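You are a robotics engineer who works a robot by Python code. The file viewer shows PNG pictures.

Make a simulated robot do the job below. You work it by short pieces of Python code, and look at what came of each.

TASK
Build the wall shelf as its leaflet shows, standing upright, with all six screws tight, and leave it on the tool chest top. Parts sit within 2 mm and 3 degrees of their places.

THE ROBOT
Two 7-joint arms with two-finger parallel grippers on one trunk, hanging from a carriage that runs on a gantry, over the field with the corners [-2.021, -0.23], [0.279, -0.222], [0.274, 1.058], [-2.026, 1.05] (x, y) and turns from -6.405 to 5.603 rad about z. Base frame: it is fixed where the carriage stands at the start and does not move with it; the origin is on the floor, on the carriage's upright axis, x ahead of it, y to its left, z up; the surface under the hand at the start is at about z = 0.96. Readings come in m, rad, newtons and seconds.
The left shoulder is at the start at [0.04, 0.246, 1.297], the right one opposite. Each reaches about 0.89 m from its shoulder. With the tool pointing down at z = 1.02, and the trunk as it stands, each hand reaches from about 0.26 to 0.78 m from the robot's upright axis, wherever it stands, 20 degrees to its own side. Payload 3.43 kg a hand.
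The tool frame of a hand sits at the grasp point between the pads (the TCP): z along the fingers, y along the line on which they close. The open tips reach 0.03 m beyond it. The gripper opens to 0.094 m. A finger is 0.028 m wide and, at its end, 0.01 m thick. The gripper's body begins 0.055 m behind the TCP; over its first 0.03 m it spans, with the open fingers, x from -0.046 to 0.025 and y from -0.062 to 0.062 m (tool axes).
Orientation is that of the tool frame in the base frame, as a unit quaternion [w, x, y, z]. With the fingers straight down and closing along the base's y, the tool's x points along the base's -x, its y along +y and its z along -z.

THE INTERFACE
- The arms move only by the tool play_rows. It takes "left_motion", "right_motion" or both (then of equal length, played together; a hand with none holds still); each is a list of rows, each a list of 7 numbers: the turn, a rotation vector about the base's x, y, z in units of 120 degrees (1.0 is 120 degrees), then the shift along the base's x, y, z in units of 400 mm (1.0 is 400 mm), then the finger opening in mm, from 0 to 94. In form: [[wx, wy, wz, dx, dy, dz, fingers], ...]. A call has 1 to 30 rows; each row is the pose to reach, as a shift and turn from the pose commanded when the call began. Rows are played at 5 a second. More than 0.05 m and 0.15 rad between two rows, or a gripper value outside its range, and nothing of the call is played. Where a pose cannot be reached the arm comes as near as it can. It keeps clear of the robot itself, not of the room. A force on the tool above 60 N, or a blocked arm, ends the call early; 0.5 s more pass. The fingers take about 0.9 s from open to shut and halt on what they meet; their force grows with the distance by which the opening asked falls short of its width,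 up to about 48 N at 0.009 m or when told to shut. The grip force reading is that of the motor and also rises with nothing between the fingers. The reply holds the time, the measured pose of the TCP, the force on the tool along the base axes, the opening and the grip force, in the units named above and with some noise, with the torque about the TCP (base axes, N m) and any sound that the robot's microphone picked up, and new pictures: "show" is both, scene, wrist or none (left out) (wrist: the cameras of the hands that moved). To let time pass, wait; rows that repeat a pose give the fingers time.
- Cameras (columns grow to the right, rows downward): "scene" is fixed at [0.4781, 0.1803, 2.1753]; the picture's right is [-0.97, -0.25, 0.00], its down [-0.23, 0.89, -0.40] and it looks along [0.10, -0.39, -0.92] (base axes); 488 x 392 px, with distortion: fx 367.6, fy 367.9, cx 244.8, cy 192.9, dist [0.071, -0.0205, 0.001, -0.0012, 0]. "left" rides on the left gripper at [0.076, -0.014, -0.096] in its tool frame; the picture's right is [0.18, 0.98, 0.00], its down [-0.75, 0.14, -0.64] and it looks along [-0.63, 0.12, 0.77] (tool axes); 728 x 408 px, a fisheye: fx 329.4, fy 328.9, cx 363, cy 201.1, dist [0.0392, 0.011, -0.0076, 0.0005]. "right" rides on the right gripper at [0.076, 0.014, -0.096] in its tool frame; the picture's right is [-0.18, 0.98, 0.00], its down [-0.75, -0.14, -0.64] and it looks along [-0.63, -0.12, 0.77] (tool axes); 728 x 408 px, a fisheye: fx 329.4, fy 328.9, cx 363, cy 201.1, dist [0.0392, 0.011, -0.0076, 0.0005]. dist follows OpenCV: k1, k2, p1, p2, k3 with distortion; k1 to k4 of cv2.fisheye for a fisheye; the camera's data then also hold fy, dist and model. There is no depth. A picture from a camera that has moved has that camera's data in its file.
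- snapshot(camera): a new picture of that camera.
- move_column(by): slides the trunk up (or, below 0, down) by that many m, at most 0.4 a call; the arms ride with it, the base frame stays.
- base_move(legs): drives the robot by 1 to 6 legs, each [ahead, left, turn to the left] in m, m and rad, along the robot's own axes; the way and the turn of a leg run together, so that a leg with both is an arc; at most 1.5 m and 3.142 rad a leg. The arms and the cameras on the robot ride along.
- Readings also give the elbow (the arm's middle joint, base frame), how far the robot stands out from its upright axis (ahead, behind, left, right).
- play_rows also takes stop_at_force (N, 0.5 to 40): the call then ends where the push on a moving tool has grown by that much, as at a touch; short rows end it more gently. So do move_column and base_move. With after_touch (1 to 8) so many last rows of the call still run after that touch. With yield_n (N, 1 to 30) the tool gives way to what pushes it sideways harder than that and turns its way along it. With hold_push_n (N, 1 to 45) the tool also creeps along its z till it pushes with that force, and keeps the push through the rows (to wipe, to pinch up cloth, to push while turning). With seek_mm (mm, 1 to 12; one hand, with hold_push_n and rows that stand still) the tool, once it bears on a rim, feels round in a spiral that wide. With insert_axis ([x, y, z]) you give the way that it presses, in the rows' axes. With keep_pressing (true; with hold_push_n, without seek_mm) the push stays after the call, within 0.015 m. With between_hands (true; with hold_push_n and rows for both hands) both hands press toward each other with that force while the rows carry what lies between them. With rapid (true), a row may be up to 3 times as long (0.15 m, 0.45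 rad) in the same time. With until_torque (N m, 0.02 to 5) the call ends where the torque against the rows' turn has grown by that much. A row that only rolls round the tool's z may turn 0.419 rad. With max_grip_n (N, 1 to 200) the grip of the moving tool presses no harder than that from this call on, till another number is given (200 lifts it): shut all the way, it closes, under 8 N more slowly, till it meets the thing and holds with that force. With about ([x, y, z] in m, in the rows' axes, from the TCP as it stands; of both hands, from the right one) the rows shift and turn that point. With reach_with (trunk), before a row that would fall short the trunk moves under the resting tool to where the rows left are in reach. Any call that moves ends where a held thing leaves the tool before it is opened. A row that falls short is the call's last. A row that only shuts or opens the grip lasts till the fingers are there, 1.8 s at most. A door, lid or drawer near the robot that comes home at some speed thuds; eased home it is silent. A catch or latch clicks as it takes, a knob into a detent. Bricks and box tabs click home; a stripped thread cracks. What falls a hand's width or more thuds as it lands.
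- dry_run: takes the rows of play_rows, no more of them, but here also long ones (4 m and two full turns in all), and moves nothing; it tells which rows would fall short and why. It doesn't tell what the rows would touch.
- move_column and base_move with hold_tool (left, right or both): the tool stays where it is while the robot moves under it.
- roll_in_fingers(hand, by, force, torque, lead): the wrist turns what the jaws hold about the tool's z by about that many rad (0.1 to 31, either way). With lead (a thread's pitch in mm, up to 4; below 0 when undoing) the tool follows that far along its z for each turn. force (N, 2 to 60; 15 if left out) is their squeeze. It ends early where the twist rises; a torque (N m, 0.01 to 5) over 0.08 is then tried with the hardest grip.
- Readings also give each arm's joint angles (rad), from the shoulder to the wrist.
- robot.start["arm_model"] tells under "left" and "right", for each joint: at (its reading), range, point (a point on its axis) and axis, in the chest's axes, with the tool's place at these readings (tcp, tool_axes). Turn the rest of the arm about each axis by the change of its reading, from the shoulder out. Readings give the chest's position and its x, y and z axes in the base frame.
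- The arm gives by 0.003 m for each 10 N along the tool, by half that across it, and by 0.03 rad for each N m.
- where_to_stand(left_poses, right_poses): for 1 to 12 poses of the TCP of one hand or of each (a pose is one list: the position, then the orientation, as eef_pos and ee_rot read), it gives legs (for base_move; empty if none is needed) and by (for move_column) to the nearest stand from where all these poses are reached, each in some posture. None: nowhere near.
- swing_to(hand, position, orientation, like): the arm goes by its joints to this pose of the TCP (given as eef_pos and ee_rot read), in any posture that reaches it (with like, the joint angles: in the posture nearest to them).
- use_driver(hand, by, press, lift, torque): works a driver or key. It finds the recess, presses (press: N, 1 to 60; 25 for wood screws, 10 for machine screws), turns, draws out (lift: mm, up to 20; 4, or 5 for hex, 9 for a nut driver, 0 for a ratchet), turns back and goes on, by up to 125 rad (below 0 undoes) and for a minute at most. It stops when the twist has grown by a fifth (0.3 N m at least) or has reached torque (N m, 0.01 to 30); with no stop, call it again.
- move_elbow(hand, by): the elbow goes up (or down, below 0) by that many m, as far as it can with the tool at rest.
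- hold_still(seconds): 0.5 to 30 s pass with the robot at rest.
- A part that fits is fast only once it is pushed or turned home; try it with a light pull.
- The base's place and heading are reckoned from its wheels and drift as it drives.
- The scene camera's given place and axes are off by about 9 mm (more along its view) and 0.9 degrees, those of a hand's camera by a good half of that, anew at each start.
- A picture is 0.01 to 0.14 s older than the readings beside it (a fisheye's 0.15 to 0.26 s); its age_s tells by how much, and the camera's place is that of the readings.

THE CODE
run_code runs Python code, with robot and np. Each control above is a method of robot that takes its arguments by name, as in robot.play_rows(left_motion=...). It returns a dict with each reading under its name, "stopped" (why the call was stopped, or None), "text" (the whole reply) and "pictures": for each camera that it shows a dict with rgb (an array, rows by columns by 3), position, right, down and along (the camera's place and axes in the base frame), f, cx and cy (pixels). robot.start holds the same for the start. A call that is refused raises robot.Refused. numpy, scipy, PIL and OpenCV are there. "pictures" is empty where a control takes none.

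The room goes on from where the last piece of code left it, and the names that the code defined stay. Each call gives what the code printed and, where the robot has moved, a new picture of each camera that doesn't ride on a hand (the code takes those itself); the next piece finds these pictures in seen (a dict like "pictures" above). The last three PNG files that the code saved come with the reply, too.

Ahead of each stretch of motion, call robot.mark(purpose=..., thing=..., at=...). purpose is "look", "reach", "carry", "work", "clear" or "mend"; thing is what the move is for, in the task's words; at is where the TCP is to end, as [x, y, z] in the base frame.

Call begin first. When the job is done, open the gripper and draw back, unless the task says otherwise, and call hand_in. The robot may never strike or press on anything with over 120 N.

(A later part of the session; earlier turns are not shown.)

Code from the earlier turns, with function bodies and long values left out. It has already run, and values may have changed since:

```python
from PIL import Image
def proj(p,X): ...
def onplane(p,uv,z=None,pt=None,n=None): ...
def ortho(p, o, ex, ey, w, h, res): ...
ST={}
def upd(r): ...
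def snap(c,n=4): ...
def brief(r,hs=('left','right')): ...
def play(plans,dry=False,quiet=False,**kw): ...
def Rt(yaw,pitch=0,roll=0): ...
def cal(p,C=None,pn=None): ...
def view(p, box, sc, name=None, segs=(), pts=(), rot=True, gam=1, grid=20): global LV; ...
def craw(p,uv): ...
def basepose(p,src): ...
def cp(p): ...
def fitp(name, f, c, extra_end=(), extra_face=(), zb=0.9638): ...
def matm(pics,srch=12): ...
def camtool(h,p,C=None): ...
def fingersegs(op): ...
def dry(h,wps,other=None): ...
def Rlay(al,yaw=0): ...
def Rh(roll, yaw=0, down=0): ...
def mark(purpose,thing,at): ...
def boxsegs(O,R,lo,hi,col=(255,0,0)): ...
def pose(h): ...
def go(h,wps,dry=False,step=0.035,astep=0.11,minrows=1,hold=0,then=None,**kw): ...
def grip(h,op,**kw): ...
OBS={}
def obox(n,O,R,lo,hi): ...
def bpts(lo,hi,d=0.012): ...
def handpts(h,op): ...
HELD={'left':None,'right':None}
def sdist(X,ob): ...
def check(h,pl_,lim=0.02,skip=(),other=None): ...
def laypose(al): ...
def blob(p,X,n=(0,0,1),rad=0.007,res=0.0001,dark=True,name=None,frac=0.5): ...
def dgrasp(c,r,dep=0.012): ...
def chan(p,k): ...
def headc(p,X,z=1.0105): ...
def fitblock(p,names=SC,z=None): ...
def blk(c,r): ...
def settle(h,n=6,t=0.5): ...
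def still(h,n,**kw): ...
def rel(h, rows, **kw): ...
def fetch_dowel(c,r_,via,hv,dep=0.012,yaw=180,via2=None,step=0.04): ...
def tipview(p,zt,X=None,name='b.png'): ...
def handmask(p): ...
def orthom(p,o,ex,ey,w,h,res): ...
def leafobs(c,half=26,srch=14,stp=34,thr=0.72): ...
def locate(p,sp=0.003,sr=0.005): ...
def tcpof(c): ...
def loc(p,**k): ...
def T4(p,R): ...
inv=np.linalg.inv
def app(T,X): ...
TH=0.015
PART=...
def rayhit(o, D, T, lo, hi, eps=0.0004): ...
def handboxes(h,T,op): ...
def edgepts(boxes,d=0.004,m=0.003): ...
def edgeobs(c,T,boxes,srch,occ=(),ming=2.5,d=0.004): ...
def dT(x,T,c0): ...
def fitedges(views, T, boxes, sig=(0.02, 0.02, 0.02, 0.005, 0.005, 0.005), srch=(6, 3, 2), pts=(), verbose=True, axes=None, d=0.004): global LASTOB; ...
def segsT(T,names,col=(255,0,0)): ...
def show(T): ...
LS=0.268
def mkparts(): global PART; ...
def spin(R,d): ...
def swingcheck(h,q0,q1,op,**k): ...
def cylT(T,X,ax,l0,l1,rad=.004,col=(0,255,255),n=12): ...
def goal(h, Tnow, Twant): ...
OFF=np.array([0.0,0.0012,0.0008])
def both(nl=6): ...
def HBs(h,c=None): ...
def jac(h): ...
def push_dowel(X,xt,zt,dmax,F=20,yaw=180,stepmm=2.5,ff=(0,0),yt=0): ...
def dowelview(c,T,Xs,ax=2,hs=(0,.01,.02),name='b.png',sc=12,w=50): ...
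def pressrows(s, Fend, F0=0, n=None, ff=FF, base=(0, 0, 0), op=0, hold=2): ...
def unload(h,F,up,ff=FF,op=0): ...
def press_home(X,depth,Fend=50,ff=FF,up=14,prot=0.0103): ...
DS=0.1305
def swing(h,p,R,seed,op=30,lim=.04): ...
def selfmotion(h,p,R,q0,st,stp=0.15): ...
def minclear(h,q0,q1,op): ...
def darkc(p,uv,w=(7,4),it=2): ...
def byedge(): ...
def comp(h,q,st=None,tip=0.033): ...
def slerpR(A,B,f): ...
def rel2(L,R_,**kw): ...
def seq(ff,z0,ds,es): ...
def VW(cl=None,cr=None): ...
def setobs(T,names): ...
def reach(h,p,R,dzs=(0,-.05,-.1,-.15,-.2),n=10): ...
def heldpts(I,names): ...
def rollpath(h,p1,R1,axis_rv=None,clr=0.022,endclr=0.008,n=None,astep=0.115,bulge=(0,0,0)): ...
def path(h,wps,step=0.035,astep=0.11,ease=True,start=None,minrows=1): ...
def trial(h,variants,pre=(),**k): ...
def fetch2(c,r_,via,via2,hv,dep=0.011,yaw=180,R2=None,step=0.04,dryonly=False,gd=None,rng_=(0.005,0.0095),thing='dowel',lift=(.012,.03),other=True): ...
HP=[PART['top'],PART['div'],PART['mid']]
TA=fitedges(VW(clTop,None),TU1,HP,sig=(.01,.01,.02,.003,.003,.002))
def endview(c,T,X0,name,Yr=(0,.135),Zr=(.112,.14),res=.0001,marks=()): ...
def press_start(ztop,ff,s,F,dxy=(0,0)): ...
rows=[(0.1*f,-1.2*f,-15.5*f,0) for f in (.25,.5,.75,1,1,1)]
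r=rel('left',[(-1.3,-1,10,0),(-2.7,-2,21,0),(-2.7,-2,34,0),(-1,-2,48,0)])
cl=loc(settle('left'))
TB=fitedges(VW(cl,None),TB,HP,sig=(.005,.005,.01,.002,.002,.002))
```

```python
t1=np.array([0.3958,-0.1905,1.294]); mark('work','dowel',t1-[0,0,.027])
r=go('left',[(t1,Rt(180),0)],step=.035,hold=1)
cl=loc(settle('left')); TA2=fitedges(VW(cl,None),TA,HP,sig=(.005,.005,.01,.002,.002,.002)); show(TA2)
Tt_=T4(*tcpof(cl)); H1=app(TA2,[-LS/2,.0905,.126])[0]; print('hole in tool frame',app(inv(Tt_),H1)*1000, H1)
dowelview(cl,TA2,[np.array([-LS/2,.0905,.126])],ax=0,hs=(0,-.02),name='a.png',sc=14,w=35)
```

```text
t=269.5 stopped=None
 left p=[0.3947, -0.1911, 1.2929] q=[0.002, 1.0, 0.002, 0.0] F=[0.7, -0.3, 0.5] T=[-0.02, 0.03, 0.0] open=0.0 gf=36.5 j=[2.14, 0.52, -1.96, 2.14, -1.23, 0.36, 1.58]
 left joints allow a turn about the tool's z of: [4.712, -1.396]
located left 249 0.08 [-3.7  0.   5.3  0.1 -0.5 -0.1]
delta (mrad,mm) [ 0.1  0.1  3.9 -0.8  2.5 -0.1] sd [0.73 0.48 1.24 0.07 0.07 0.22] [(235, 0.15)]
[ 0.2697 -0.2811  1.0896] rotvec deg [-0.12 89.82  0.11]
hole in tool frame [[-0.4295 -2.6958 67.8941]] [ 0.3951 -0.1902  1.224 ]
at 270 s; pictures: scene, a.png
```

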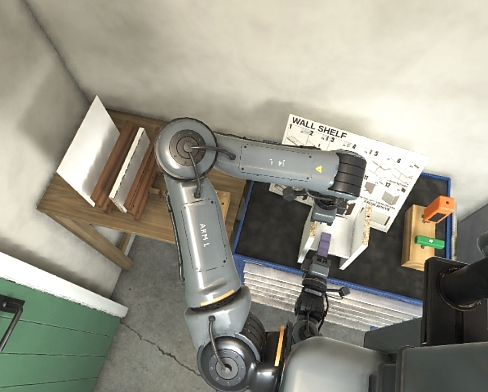

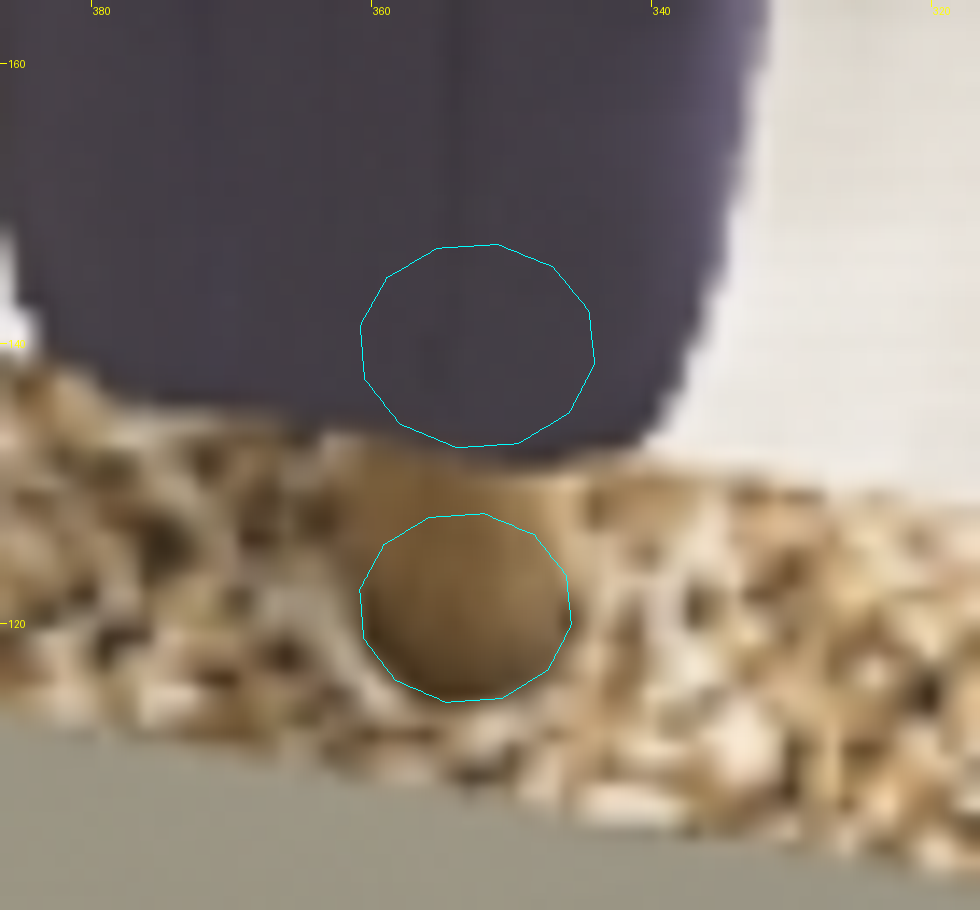

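```python
b_=(-0.4,2.2,-13.4)
r=rel('left',[(-.2,1.5,-6,0),(b_[0],b_[1],-11,0)]+pressrows(11.0,45,18,base=b_,ff=(.12,.14)))
print(r['right_force'],'stands out',((r['left_eef_pos'][2]+pose('left')[0][2])/2-0.033-(1.2929-.0679))*1000)
```

```text
t=272.3 stopped=None
 left p=[0.3948, -0.19, 1.2686] q=[0.006, 1.0, 0.002, -0.001] F=[-0.7, 3.2, 45.1] T=[0.13, -0.09, 0.07] open=0.0 gf=36.0 j=[2.09, 0.52, -1.98, 2.16, -1.21, 0.29, 1.6]
 left_mean force: [0.11, 3.5, 44.4]
 right_mean force: [-1.59, 3.21, -3.95]
 left joints allow a turn about the tool's z of: [4.712, -1.396]
[-1.7, 3.4, -4.6] stands out 10.357135516498417
at 272 s; pictures: scene
```

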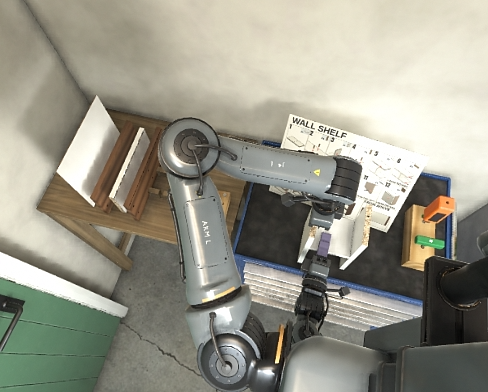

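```python
r=rel('left',[(0,-.3,-2,0)]*3); print('stands out',((r['left_eef_pos'][2]+pose('left')[0][2])/2-0.033-(1.2929-.0679))*1000)
mark('clear','dowel',t1)
r=rel('left',[(-1.1,-1.2,10,0),(-2.2,-2.3,21,0),(-1,-2.3,36,0)])
OBS.pop('d1',None); setobs(TA2,['mid','div','top'])
Rs1=np.array([[-1,0,0],[0,0,1],[0,1,0.]]).T; print(np.linalg.det(Rs1))
Ts1=T4(np.array([0.964,-0.306,0.964])-Rs1@np.array([-LS/2-TH/2,0,-TH/2]),Rs1)   # shelf frame of the left side as it stands in the rack
for beta in (0,15,25,35):
    R=Rt(270,beta); pgs=app(Ts1,[-LS/2-TH/2,DS,0.055])[0]-R[:,2]*.012
    print(beta,pgs); reach('left',pgs,R,dzs=(0,)); reach('left',pgs+[0,0,.06],R,dzs=(0,))
    M=TA2@inv(Ts1)@T4(pgs,R); print(M[:3,3]); reach('left',M[:3,3]+[0,0,.02],M[:3,:3],dzs=(0,))
```

```text
t=273.1 stopped=None
 left p=[0.3932, -0.1894, 1.2686] q=[0.005, 1.0, 0.002, -0.001] F=[-0.3, 7.7, 46.2] T=[0.22, -0.12, 0.09] open=0.0 gf=36.2 j=[2.09, 0.52, -1.98, 2.16, -1.21, 0.29, 1.6]
 left_mean force: [0.06, 4.62, 46.1]
 right_mean force: [-2.23, 2.82, -4.53]
 left joints allow a turn about the tool's z of: [4.712, -1.396]
stands out 10.079384448446804
t=274.1 stopped=None
 left p=[0.3955, -0.1899, 1.2852] q=[0.0, 1.0, 0.002, 0.001] F=[-0.3, -0.7, 0.1] T=[0.02, -0.02, -0.01] open=0.0 gf=35.9 j=[2.13, 0.53, -1.97, 2.15, -1.22, 0.34, 1.58]
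 left joints allow a turn about the tool's z of: [4.712, -1.396]
1.0
0 [ 0.964  -0.2435  1.1065]
   (0, (np.float64(0.2), [0.53, 0.51, 0.68, 1.09, 0.02, -1.81, -0.85]))
   (0, (np.float64(0.18), [-0.97, 2.25, -0.1, 1.13, -0.51, 0.76, 1.93]))
[ 0.3239 -0.1384  1.2313]
   (0, (np.float64(0.14), [-0.43, 0.17, -1.07, 2.37, 0.97, 0.01, -2.1]))
15 [ 0.964  -0.2404  1.1061]
   (0, (np.float64(0.29), [0.52, 0.37, 0.94, 1.26, -0.01, -1.71, -0.99]))
   (0, (np.float64(0.46), [-0.69, 1.97, -0.04, 1.3, -0.6, 0.46, 1.74]))
[ 0.327  -0.1388  1.2313]
   (0, (np.float64(0.06), [-0.01, 0.55, -1.39, 2.45, 1.19, -0.21, -1.85]))
25 [ 0.964  -0.2384  1.1054]
   (0, (np.float64(0.67), [0.63, 1.49, -0.99, 1.26, -0.79, 0.15, 1.36]))
   (0, (np.float64(0.74), [-0.31, 1.71, -0.12, 1.37, -0.72, 0.26, 1.52]))
[ 0.329  -0.1395  1.2313]
   (0, (np.float64(0.03), [0.34, 0.75, -1.68, 2.48, 1.24, -0.29, -1.61]))
35 [ 0.964  -0.2366  1.1043]
   (0, (np.float64(0.97), [0.4, 1.6, -0.97, 1.37, -0.4, 0.21, 1.49]))
   (0, (np.float64(0.87), [0.48, 1.7, -0.96, 1.46, -0.49, 0.23, 1.53]))
[ 0.3308 -0.1406  1.2313]
   (0, (np.float64(0.03), [0.92, 0.8, -2.25, 2.48, 1.36, -0.32, -1.32]))
at 274 s; pictures: scene
```

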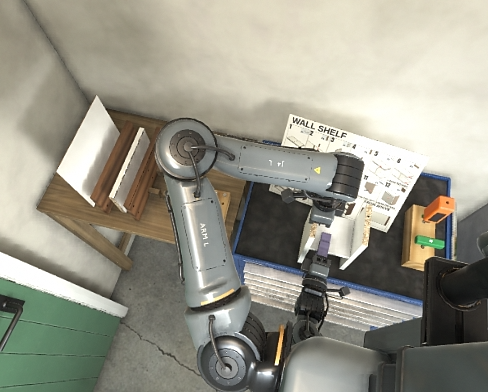

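```python
for beta in (20,30):
    R=Rt(270,beta); pgs=app(Ts1,[-LS/2-TH/2,DS,0.055])[0]-R[:,2]*.012
    print(beta,pgs); reach('left',pgs,R,dzs=(0.06,.12),n=20)
    M=TA2@inv(Ts1)@T4(pgs,R); print(M[:3,3]); reach('left',M[:3,3]+[0,0,.02],M[:3,:3],dzs=(.06,.12),n=20)
print('observer'); reach('right',[.19,-.11,1.13],Rh(90,10),dzs=(0,.06,.12),n=20)
print('driver'); 
for yaw in (0,-45,-90,45,90):
    print(yaw); reach('right',[.035,-.34,1.165],Rt(yaw),dzs=(.12,),n=20); reach('right',[.262,-.247,1.44],Rt(yaw),dzs=(.12,),n=20); reach('right',[.396,-.247,1.44],Rt(yaw),dzs=(.12,),n=20)
```

```text
20 [ 0.964  -0.2394  1.1058]
   (0.06, (np.float64(0.65), [0.78, 1.35, -1.18, 1.07, -0.82, 0.15, 1.29]))
   (0.12, (np.float64(0.77), [0.75, 1.23, -1.27, 0.9, -0.7, 0.2, 1.27]))
[ 0.328  -0.1391  1.2313]
   (0.06, (np.float64(0.2), [-0.23, 0.61, -1.12, 2.31, 0.85, -0.09, -1.63]))
   (0.12, (np.float64(0.38), [-0.29, 0.56, -1.04, 2.13, 0.78, 0.04, -1.52]))
30 [ 0.964  -0.2375  1.1049]
   (0.06, (np.float64(0.93), [0.38, 1.43, -0.89, 1.2, -0.54, 0.18, 1.35]))
   (0.12, (np.float64(0.99), [0.42, 1.29, -0.98, 1.02, -0.48, 0.21, 1.28]))
[ 0.3299 -0.14    1.2313]
   (0.06, (np.float64(0.18), [-0.1, 0.79, -1.18, 2.33, 0.76, -0.12, -1.43]))
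   (0.12, (np.float64(0.36), [-0.19, 0.72, -1.08, 2.15, 0.67, 0.03, -1.38]))
observer
   (0, (np.float64(0.37), [-0.47, 0.46, -0.99, 2.15, 0.88, 0.16, -1.64]))
   (0.06, (np.float64(0.57), [-0.47, 0.4, -0.94, 1.94, 0.85, 0.26, -1.51]))
   (0.12, (np.float64(0.68), [-0.48, 0.31, -0.85, 1.72, 0.77, 0.4, -1.43]))
driver
0
   (0.12, (np.float64(0.4), [1.53, 0.54, -2.06, 1.38, -1.06, 0.06, 0.87]))
   (0.12, (np.float64(0.4), [2.23, 0.13, -2.05, 1.77, -1.07, 0.57, 1.63]))
   (0.12, (np.float64(0.16), [2.18, -0.24, -2.01, 1.37, -1.1, 0.69, 1.66]))
-45
   (0.12, (np.float64(0.16), [0.34, 0.02, -0.08, 1.5, 0.16, -1.85, -0.87]))
   (0.12, (np.float64(0.43), [2.25, 0.13, -2.07, 1.77, -1.04, 0.58, 2.42]))
   (0.12, (np.float64(0.17), [2.15, -0.23, -1.97, 1.36, -1.15, 0.66, 2.41]))
-90
   (0.12, (np.float64(0.34), [1.47, 0.56, -1.96, 1.36, -1.13, 0.01, 2.4]))
   (0.12, (np.float64(0.15), [2.5, -0.04, -2.4, 1.83, -0.53, 0.71, -2.85]))
   (0.12, None)
45
   (0.12, (np.float64(0.41), [1.53, 0.54, -2.06, 1.38, -1.06, 0.06, 0.09]))
   (0.12, (np.float64(0.43), [2.25, 0.12, -2.08, 1.77, -1.03, 0.58, 0.86]))
   (0.12, (np.float64(0.17), [2.15, -0.23, -1.97, 1.36, -1.15, 0.66, 0.84]))
90
   (0.12, (np.float64(0.42), [1.54, 0.53, -2.08, 1.38, -1.05, 0.07, -0.69]))
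   (0.12, (np.float64(0.45), [2.26, 0.12, -2.09, 1.77, -1.02, 0.59, 0.08]))
   (0.12, (np.float64(0.17), [2.16, -0.24, -1.99, 1.37, -1.13, 0.67, 0.07]))
at 274 s; pictures: none, as the robot has not moved
```

```python
BETA=25; Rgs=Rt(270,BETA); pgs=app(Ts1,[-LS/2-TH/2,DS,0.055])[0]-Rgs[:,2]*.014
pre=pgs-Rgs[:,2]*.02+[0,0,.035]
PLl=path('left',[(np.array([.50,-.195,1.29]),Rt(185,3),10),(np.array([.80,-.21,1.22]),Rt(240,15),35),(pre+[-.03,0,.02],Rt(266,23),40),(pre,Rgs,40)],step=.04,astep=.13)
pr0,Rr0=pose('right'); pO=np.array([.19,-.105,1.13]); RO=Rh(90,8)
PLr=[(pr0,Rr0,44)]*4+path('right',[(pr0+[0,.075,.003],Rr0,44),(pO,RO,0)],start=(pr0,Rr0,44),step=.025)
print(len(PLl),len(PLr)); check('left',PLl); check('right',PLr[4:],lim=.015)
d=play({'left':PLl,'right':PLr},dry=True)
if 'short' not in d['text']:
    mark('clear','shelf frame',pr0+[0,.075,0])
    r=grip('right',44)
    mark('reach','left side panel',pgs)
    r=play({'left':PLl,'right':PLr[4:]})
    pl=settle('left'); cl=cal(pl); cr=loc(snap('right',6))
    Ts1b=fitedges([(cl,[])],Ts1,[PART['s1']],sig=(.01,.01,.02,.003,.004,.002)); show(Ts1b); show(inv(Ts1)@Ts1b); byedge()
    view(cl,(130,0,600,330),2.4,'a.png',segs=segsT(Ts1b,['s1']))
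    TC=fitedges([(cr,[])],TA2,HP,sig=(.005,.005,.02,.003,.003,.001)); show(TC); byedge()
    view(cr,(100,0,640,330),2.2,'b.png',segs=segsT(TC,['top','mid','div']))
```

```text
16 15
rows 16 close: {}
rows 11 close: {('tip', 'div'): (0.0078, 1), ('fing', 'div'): (0.0087, 0)}
dry(16 rows): every row is in reach
t=275.4 stopped=None
 right p=[0.3473, -0.1851, 1.0954] q=[-0.019, 0.02, 0.707, -0.706] F=[0.3, 0.1, -0.4] T=[0.02, 0.02, 0.02] open=0.0438 gf=0.1 j=[-0.11, -0.14, -1.18, 1.45, 1.24, 0.16, -1.6]
 left_mean force: [0.02, -0.07, -0.17]
 right_mean force: [0.11, -0.13, -3.07]
 right joints allow a turn about the tool's z of: [0.0, -1.396]
t=278.9 stopped=None
 left p=[0.9617, -0.2307, 1.1598] q=[0.151, 0.692, 0.689, -0.152] F=[0.2, -0.6, 0.1] T=[-0.02, 0.02, -0.03] open=0.0396 gf=0.1 j=[1.96, 1.59, -2.2, 1.35, -0.91, 0.14, 1.37]
 right p=[0.1888, -0.1053, 1.1286] q=[0.047, -0.047, 0.707, -0.704] F=[0.2, 0.3, -0.1] T=[0.03, -0.01, 0.01] open=0.0 gf=36.7 j=[-0.34, 0.5, -1.18, 2.12, 1.1, 0.13, -1.6]
 left joints allow a turn about the tool's z of: [4.363, -1.571]
 right joints allow a turn about the tool's z of: [4.712, -1.396]
located right 113 0.04 [ 1.  -2.6 -0.1  1.1  0.6 -3.2]
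delta (mrad,mm) [ 74.4 -12.9  13.    0.1   0.9   9.9] sd [3.49 0.87 0.5  0.07 2.62 0.51] [(213, 0.19)]
[ 0.8233 -0.2946  0.9728] rotvec deg [   1.65 -122.45 -131.92]
[-0.0008  0.0088  0.0039] rotvec deg [-4.26  0.75 -0.74]
   left {2: (3, -0.04), 5: (32, -0.04), 9: (61, -0.01), 10: (47, 0.11), 11: (70, 0.03)}
delta (mrad,mm) [ 7.4  4.1 -0.5 -0.2  1.3  2.5] sd [1.17 0.98 1.16 0.1  0.16 0.08] [(267, 0.31)]
[ 0.2695 -0.2797  1.0918] rotvec deg [ 0.23 90.06  0.42]
   right {2: (2, 0.33), 5: (29, -0.04), 11: (3, -0.83), 14: (3, 1.21), 18: (2, -0.46), 21: (1, 1.38), 23: (8, -0.79), 24: (63, -0.25), 26: (48, -0.52), 27: (46, 0.29), 28: (28, 0.0), 29: (28, 0.29), 33: (3, -0.05), 35: (3, -0.11)}
at 279 s; pictures: scene, a.png, b.png
```

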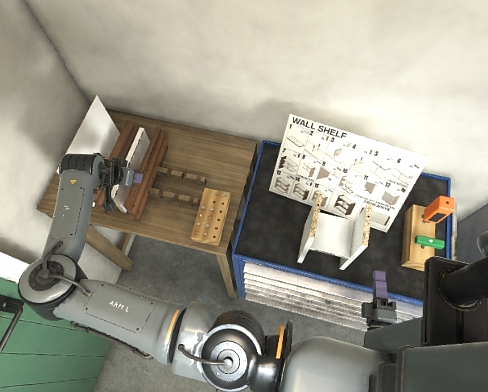

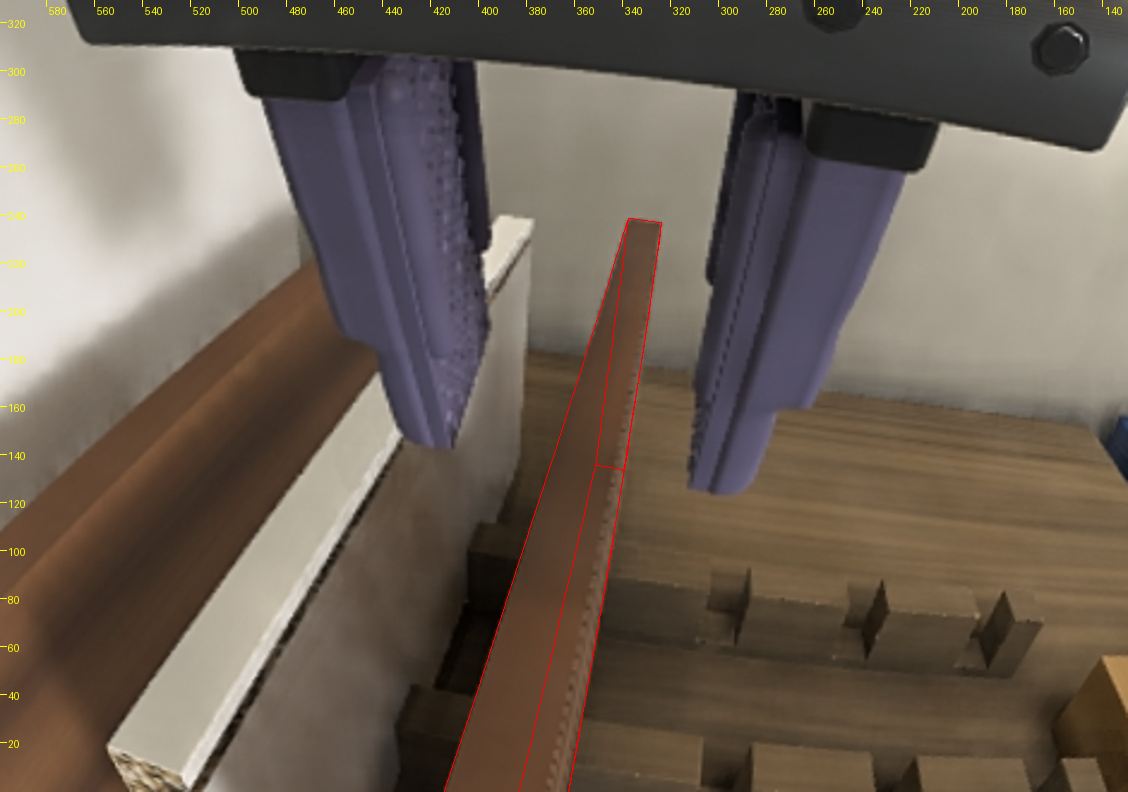

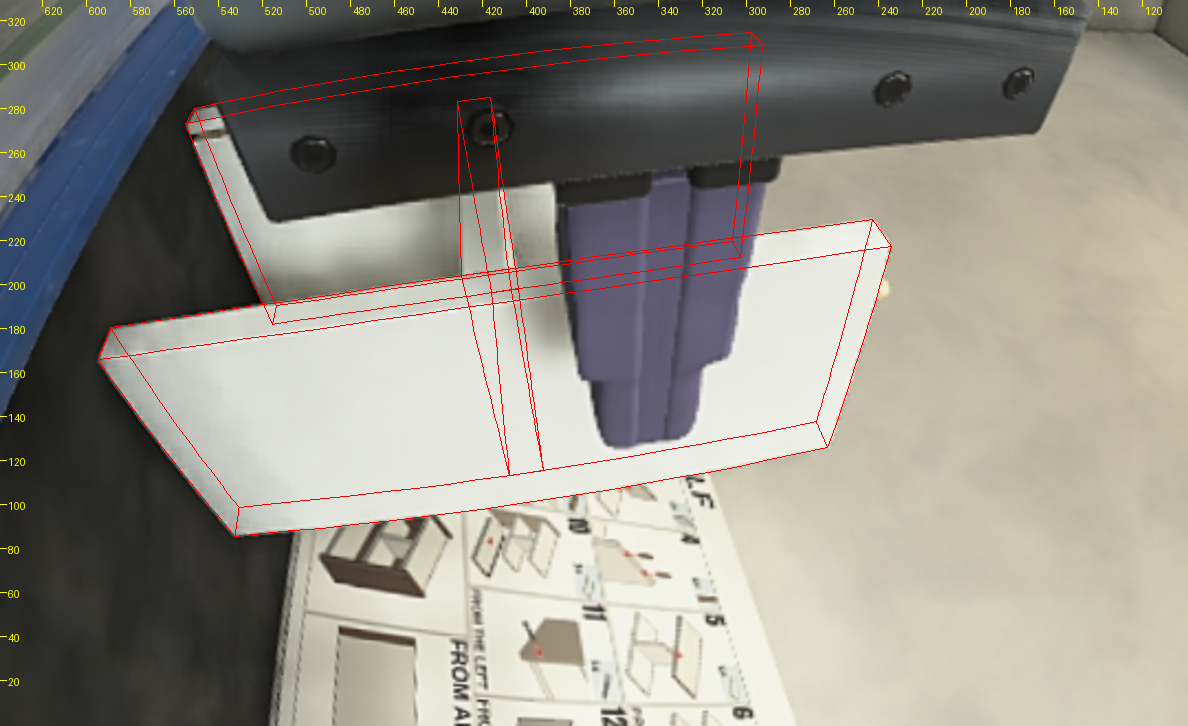

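```python
Ts1b=fitedges([(cl,[])],Ts1,[PART['s1']],sig=(.0003,.01,.02,.003,.01,.002),srch=(8,4,2)); show(Ts1b); show(inv(Ts1)@Ts1b); byedge()
print(app(Ts1b,[[-LS/2-TH/2,DS,0.055],[-LS/2-TH/2,DS,-.1585],[-LS/2-TH/2,DS,.1435]]))
view(cl,(280,120,420,260),6,'a.png',segs=segsT(Ts1b,['s1']))
```

```text
delta (mrad,mm) [ 0.1 -9.6  1.5  0.8 16.5  5.3] sd [0.31 1.02 0.53 0.08 2.26 0.69] [(193, 0.25)]
[ 0.8239 -0.2822  0.9679] rotvec deg [ -0.71 127.04 127.05]
[-0.0014  0.0039  0.0163] rotvec deg [-0.    0.08 -0.55]
   left {2: (3, 0.03), 5: (30, 0.45), 9: (54, 0.1), 10: (43, -0.0), 11: (63, 0.12)}
[[ 0.9641 -0.227   1.0998]
 [ 0.9644 -0.4405  1.0998]
 [ 0.9639 -0.1385  1.0998]]
at 279 s; pictures: a.png
```

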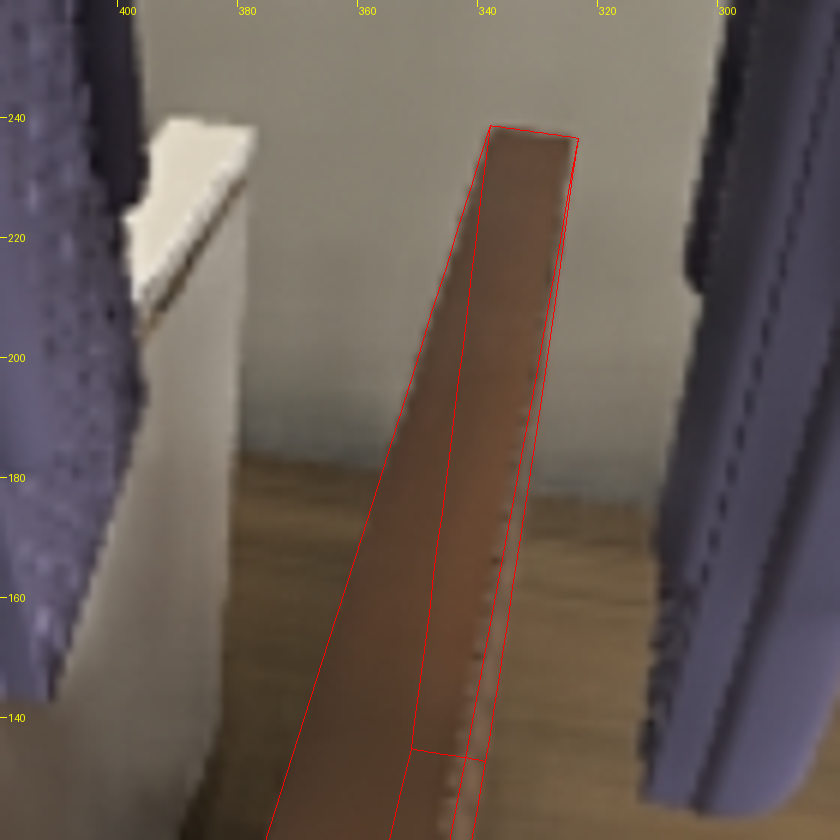

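```python
Ts1c=T4(np.array([0.9641,-0.303,0.9645])-Rs1@np.array([-LS/2-TH/2,0,-TH/2]),Rs1)
pgs=app(Ts1c,[-LS/2-TH/2,DS,0.055])[0]+Rgs[:,2]*.015
mark('reach','left side panel',pgs)
PL=path('left',[(pgs-Rgs[:,2]*.035,Rgs,40),(pgs,Rgs,36)],step=.025); check('left',PL,lim=.015,skip=('s1',))
r=play({'left':PL+[PL[-1],(pgs,Rgs,0)]})
p=settle('left'); c=cal(p); print(ST['left_mean force'],ST['left_ft_torque'])
view(c,(200,0,560,330),2.6,'a.png',segs=segsT(Ts1c,['s1']))
```

```text
rows 5 close: {('fing', 'bot'): (0.0129, 3)}
t=281.5 stopped=None
 left p=[0.9624, -0.2466, 1.0826] q=[0.154, 0.688, 0.692, -0.154] F=[1.8, -0.5, -0.1] T=[0.04, -0.14, 0.1] open=0.0195 gf=47.6 j=[1.72, 1.44, -2.29, 1.25, -0.57, 0.24, 1.52]
 left_mean force: [0.82, -0.33, -0.31]
 right_mean force: [0.06, 0.11, 0.08]
 left joints allow a turn about the tool's z of: [4.538, -1.571]
[1.92, 0.01, -0.18] [0.01, -0.14, 0.05]
at 282 s; pictures: scene, a.png
```

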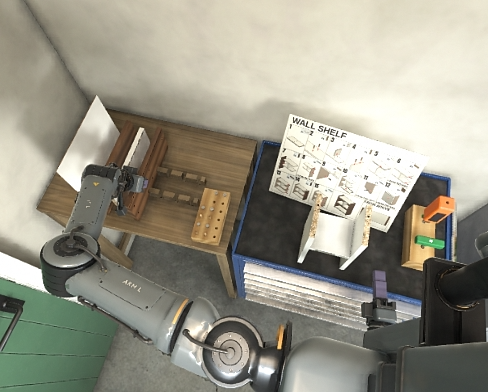

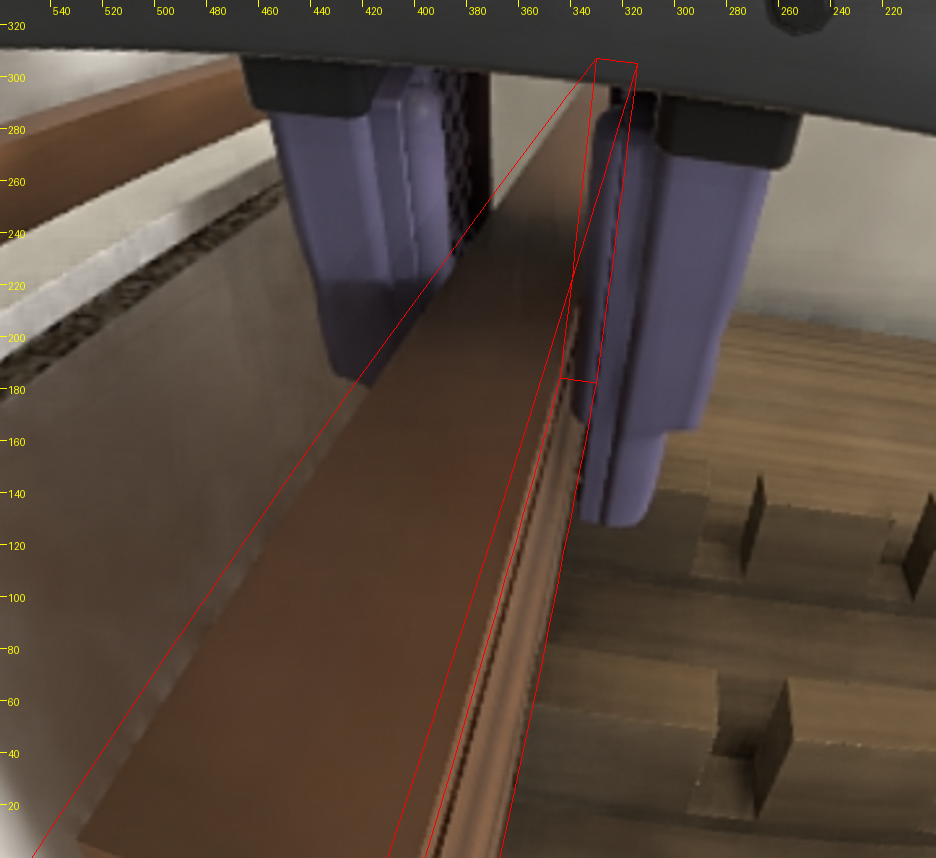

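```python
Tg=T4(*pose('left')); INS=inv(Tg)@Ts1c; HELD['left']=heldpts(INS,['s1']); OBS.pop('s1')
setobs(TC,['mid','div','top']); obox('dw',TC[:3,3],TC[:3,:3],(-LS/2-.011,.086,-.012),(-LS/2,.095,.13))
M=TC@inv(INS); pS,RS=M[:3,3]+OFF,M[:3,:3]; print(pS)
mark('carry','left side panel',pS)
r=rel('left',[(0.6,0,4,0),(0.8,0,12,0)])
r=upd(robot.move_column(by=0.12,hold_tool='right')); brief(r)
p0,R0=pose('left'); hvS=pS+[0,0,.019]
W=[(np.array([.84,-.21,1.25]),slerpR(R0,RS,.3),0),(np.array([.62,-.175,1.30]),slerpR(R0,RS,.75),0),(np.array([.45,-.168,1.285]),slerpR(R0,RS,.98),0),(hvS+[.02,0,.006],RS,0),(hvS,RS,0)]
PL=trial('left',{'a':W},step=.035,astep=.11)
if PL is not None: check('left',PL,other=('right',pose('right'),0),lim=.03)
```

```text
[ 0.3187 -0.1614  1.2338]
t=282.9 stopped=None
 left p=[0.963, -0.2459, 1.0937] q=[0.151, 0.689, 0.692, -0.152] F=[1.3, 0.1, -5.0] T=[0.31, -0.13, 0.11] open=0.0194 gf=47.5 j=[1.74, 1.45, -2.28, 1.25, -0.63, 0.23, 1.5]
 left joints allow a turn about the tool's z of: [4.538, -1.571]
t=285.4 stopped=None
 left p=[0.9632, -0.2473, 1.215] q=[0.15, 0.689, 0.692, -0.153] F=[0.2, 0.2, -3.2] T=[0.2, 0.0, 0.04] open=0.0194 gf=47.8 j=[1.71, 1.46, -2.23, 1.25, -0.64, 0.23, 1.48]
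 right p=[0.1885, -0.1047, 1.1291] q=[0.047, -0.047, 0.707, -0.704] F=[0.2, -0.5, 0.0] T=[-0.02, 0.0, -0.01] open=0.0 gf=37.5 j=[-0.31, 0.39, -1.12, 1.68, 1.09, 0.28, -1.31]
a dry(25 rows): every row is in reach
rows 25 close: {('tip', 'dw'): (-0.0023, 24), ('fing', 'top'): (0.0151, 22), ('fing', 'dw'): (0.0175, 22), ('held', 'dw'): (0.0089, 24), ('held', 'mid'): (0.0198, 24), ('held', 'top'): (0.0198, 24)}
rows 25 close: {('tip', 'dw'): (-0.0023, 24), ('tip', 'top'): (0.023, 22), ('fing', 'top'): (0.0151, 22), ('fing', 'dw'): (0.0175, 22), ('held', 'dw'): (0.0089, 24), ('body', 'top'): (0.0279, 22), ('held', 'mid'): (0.0198, 24), ('held', 'top'): (0.0198, 24), ('tip', 'mid'): (0.0254, 24)}
at 285 s; pictures: scene
```

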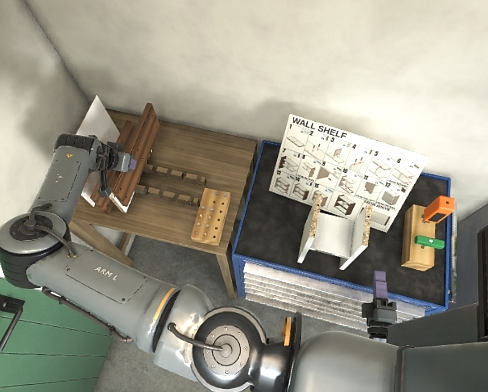

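```python
OBS.pop('dw'); obox('dw1',TC[:3,3],TC[:3,:3],(-LS/2-.011,.086,-.012),(-LS/2,.095,-.003)); obox('dw2',TC[:3,3],TC[:3,:3],(-LS/2-.011,.086,.122),(-LS/2,.095,.13))
W=[(np.array([.84,-.21,1.255]),slerpR(R0,RS,.3),0),(np.array([.62,-.172,1.305]),slerpR(R0,RS,.75),0),(np.array([.44,-.158,1.295]),slerpR(R0,RS,.99),0),(hvS+[.022,0.002,.018],RS,0),(hvS,RS,0)]
PL=trial('left',{'a':W},step=.035,astep=.11)
if PL is not None:
    r=play({'left':PL}); cl,cr=both(); print(ST['left_mean force'],ST['left_ft_torque'])
    Tsn=T4(*tcpof(cl))@INS
    occS=[(Tsn,*PART['s1'])]; occH=[(TC,*b) for b in HP]
    view(cl,(130,0,600,330),2.4,'a.png',segs=segsT(Tsn,['s1'],(0,255,0))+segsT(TC,['top','mid']))
    view(cr,(60,0,480,300),2.8,'b.png',segs=segsT(Tsn,['s1'],(0,255,0))+segsT(TC,['top','mid']))
```

```text
a dry(25 rows): every row is in reach
rows 25 close: {('held', 'dw1'): (0.0089, 24), ('held', 'dw2'): (0.0091, 24), ('held', 'mid'): (0.0198, 24), ('held', 'top'): (0.0198, 24)}
t=290.8 stopped=None
 left p=[0.3175, -0.1627, 1.2532] q=[0.688, 0.693, -0.149, -0.157] F=[-0.1, -0.3, -3.3] T=[0.16, -0.21, 0.02] open=0.0194 gf=48.3 j=[0.37, 0.68, -1.74, 2.08, 1.2, -0.18, -1.27]
 left joints allow a turn about the tool's z of: [1.745, -4.363]
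located left 9 0.08 [ 3.   1.8  1.2  1.1 -0.8 -1.5]
located right 114 0.05 [ 4.9 -3.   0.6  1.9  0.2 -4. ]
[-0.04, 0.1, -3.7] [0.21, -0.21, 0.03]
at 291 s; pictures: scene, a.png, b.png
```

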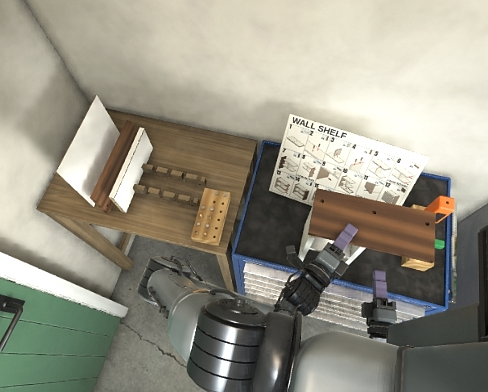

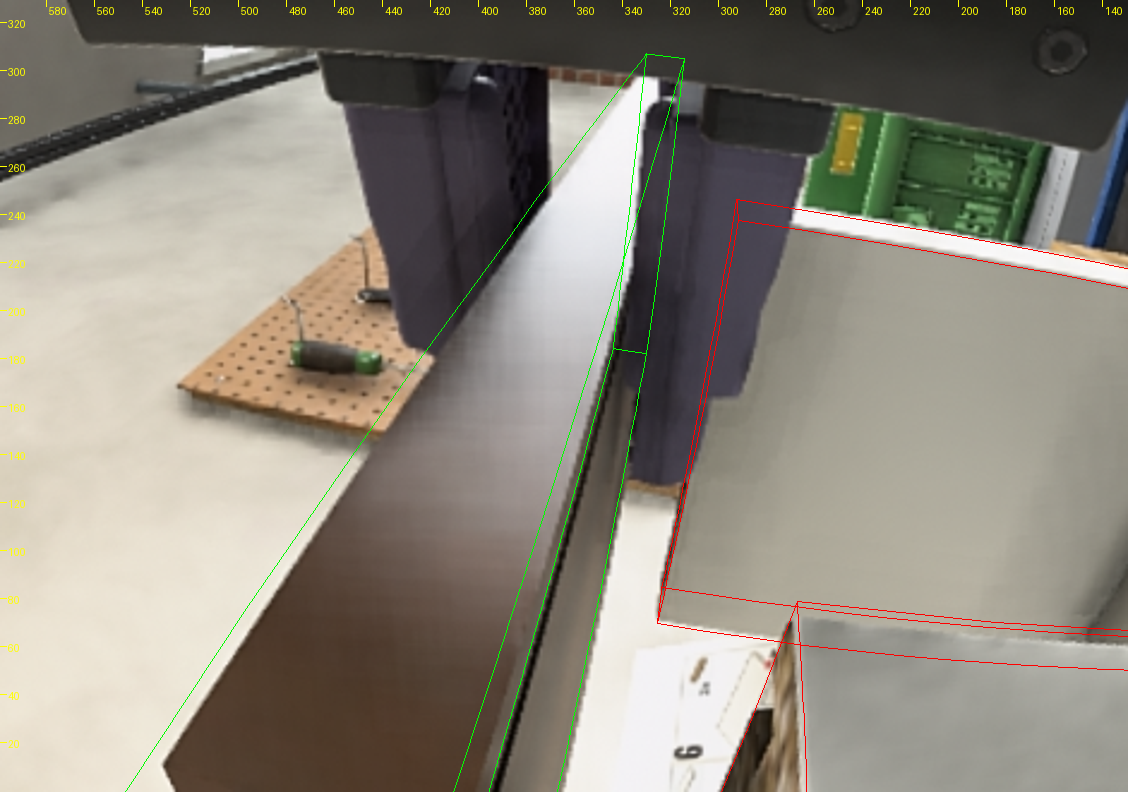

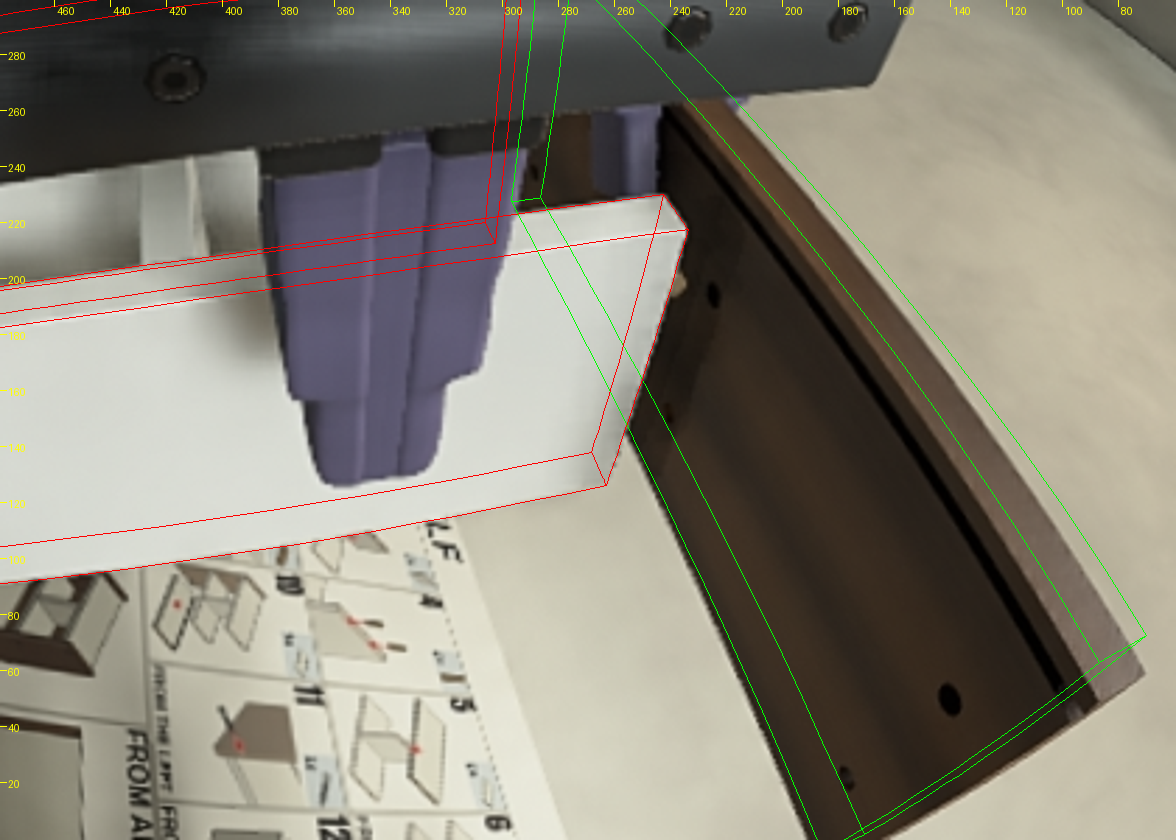

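```python
hm=darkc(cr,(225,194.5),w=(4,6)); hb=darkc(cr,(140,50),w=(6,8)); sb=darkc(cr,(177,22),w=(4,6)); print(hm,hb,sb)
Xi=-LS/2
ptsR=[(cr,[Xi,.0905,-.0075],hm),(cr,[Xi,.0905,-.141],hb),(cr,[Xi,.035,-.141],sb)]
TCr=fitedges([(cr,occS)],TC,HP,sig=(.005,.005,.02,.003,.003,.002)); show(TCr)
T0=Tsn.copy(); T0[:3,3]+=[-.005,-.002,0]
TsR=fitedges([(cr,[(TCr,*b) for b in HP]+HBs('left'))],T0,[PART['s1']],sig=(.02,.02,.02,.01,.01,.005),pts=ptsR); byedge(); print('right rel'); show(inv(TCr)@TsR)
TCl=fitedges([(cl,occS)],TC,HP,sig=(.005,.005,.01,.003,.003,.002)); show(TCl); byedge()
TsL=fitedges([(cl,[(TCl,*b) for b in HP])],TCl@inv(TCr)@TsR,[PART['s1']],sig=(.01,.01,.01,.003,.003,.003)); byedge(); print('left rel'); show(inv(TCl)@TsL)
view(cl,(200,0,560,300),3,'a.png',segs=segsT(TsL,['s1'],(0,255,0))+segsT(TCl,['top','mid']))
view(cr,(60,0,320,280),3.6,'b.png',gam=.6,segs=segsT(TsR,['s1'],(0,255,0))+segsT(TCr,['mid'])+sum([cylT(TsR,a[1],0,0,0) for a in ptsR],[])+cylT(TCr,[Xi,.0905,-.0075],0,-.01,-.01,col=(255,0,0)))
```

```text
[224.7298 194.0965] [140.2096  49.4673] [177.296   21.4325]
delta (mrad,mm) [-0.7  0.5 -0.1 -0.1  0.3  0.1] sd [1.08 0.9  1.1  0.1  0.16 0.08] [(267, 0.3)]
[ 0.2693 -0.2794  1.092 ] rotvec deg [ 0.21 90.09  0.39]
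delta (mrad,mm) [ 5.7  6.2 16.7 -0.5 -1.9 -0.1] sd [1.35 2.07 2.09 0.11 0.25 0.17] [(177, 0.18)]
pts [[0.0, 0.2], [-2.2, -3.2], [-1.6, -2.2]]
   right {2: (3, -0.01), 4: (25, 0.5), 5: (20, -0.66), 9: (45, -0.13), 10: (39, 0.0), 11: (45, 0.11)}
right rel
[-0.0167 -0.0016 -0.0049] rotvec deg [-0.9   0.7   0.68]
delta (mrad,mm) [ -4.9  -1.3 -10.1   0.9   0.1   0.6] sd [0.57 0.57 0.65 0.14 0.07 0.07] [(187, 0.32)]
[ 0.2697 -0.2791  1.0927] rotvec deg [ 0.47 89.99 -0.25]
   left {2: (12, -0.08), 4: (5, 0.2), 9: (3, 0.22), 14: (3, 0.93), 16: (26, 0.03), 21: (15, 0.63), 23: (11, -0.29), 25: (9, 0.27), 26: (43, -0.32), 27: (40, 0.19), 28: (7, -0.25), 30: (10, 1.24), 32: (3, 0.33)}
delta (mrad,mm) [-0.5 -5.5  3.1 -0.   1.4 -1.5] sd [1.37 1.64 3.09 3.   0.37 0.12] [(66, 0.06)]
   left {9: (28, 0.0), 10: (27, -0.02), 11: (11, -0.01)}
left rel
[-0.0153 -0.0002 -0.004 ] rotvec deg [-1.08  0.39  0.65]
at 291 s; pictures: a.png, b.png
```

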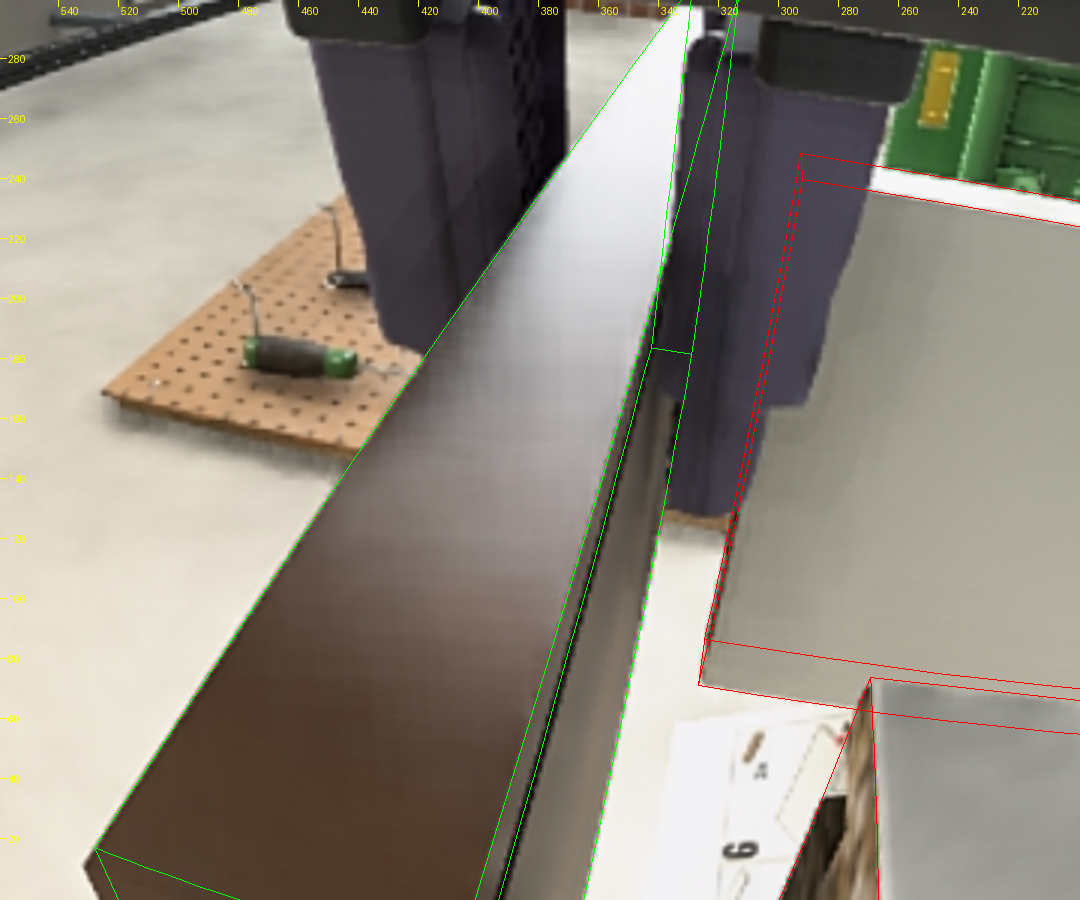

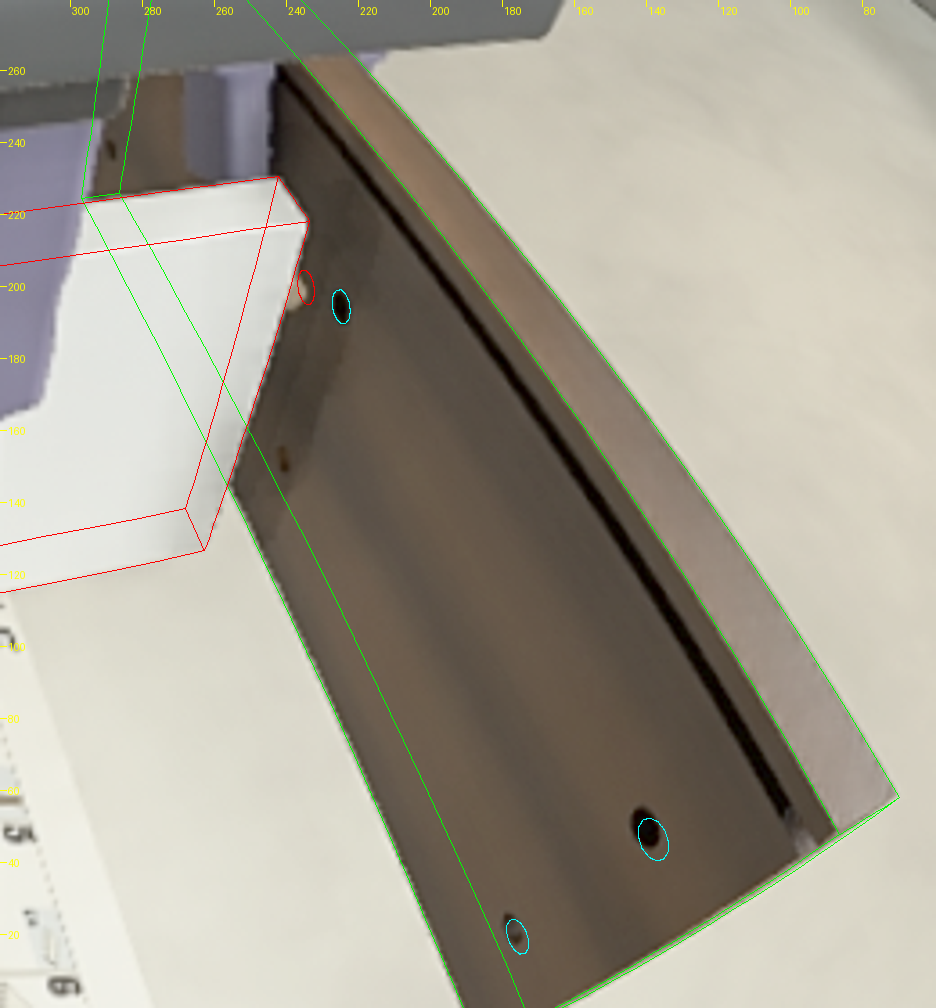

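```python
crh=loc(snap('right',24)); ps=snap('scene',24); cs_=cal(ps)
sm=darkc(crh,(241,151.5),w=(3,5)); st_=darkc(crh,(289,238),w=(2,4)); hm=darkc(crh,(225,194.5),w=(4,6)); hb=darkc(crh,(140,50),w=(6,8)); sb=darkc(crh,(177,22),w=(4,6))
for n,u in dict(hm=hm,hb=hb,sb=sb,sm=sm,st=st_).items():
    X=onplane(crh,u[None],pt=app(TsR,[Xi,0,0])[0],n=TsR[:3,0]); print(n,np.round(u,1),np.round(app(inv(TsR),X)[0]*1000,1))
TsS=fitedges([(cs_,HBs('left'))],TsR,[PART['s1']],sig=(.005,.005,.02,.005,.005,.001)); byedge()
im=ortho(cs_,app(TsS,[Xi-TH,-.01,.16])[0],-TsS[:3,2],TsS[:3,1],.335,.15,.00025); Image.fromarray(im).save('a.png')
im=ortho(crh,app(TsR,[Xi,-.01,.16])[0],-TsR[:3,2],TsR[:3,1],.335,.15,.00025); Image.fromarray((255*(im/255.)**.55).astype(np.uint8)).save('b.png')
for Z in (.126,-.0075,-.141):
    u=darkc(cs_,proj(cs_,app(TsS,[Xi-TH,.035,Z]))[0],w=(3,3)); X=onplane(cs_,u[None],pt=app(TsS,[Xi-TH,0,0])[0],n=TsS[:3,0]); print(np.round(app(inv(TsS),X)[0]*1000,1))
```

```text
located right 114 0.05 [ 4.9 -3.   0.6  1.9  0.2 -4. ]
hm [224.7 194.1] [-134.    90.4   -7.6]
hb [140.2  49.5] [-134.    90.  -138.5]
sb [177.3  21.4] [-134.    34.2 -138.9]
sm [240.6 151.3] [-134.    34.8   -8.7]
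st [288.6 238. ] [-134.    35.9  125.5]
delta (mrad,mm) [-66.2   1.9  -9.    2.3   5.9   2.6] sd [7.53 4.66 2.21 0.29 0.66 1.47] [(299, 0.3)]
   scene {0: (1, 0.66), 2: (3, -1.09), 4: (32, 0.22), 6: (32, -0.16), 7: (32, 0.18), 8: (75, 0.05), 9: (63, 0.34), 11: (61, -1.33)}
[-149.    33.1  122.2]
[-149.    34.2  -10.9]
[-149.    35.3 -139.3]
at 291 s; pictures: a.png, b.png
```

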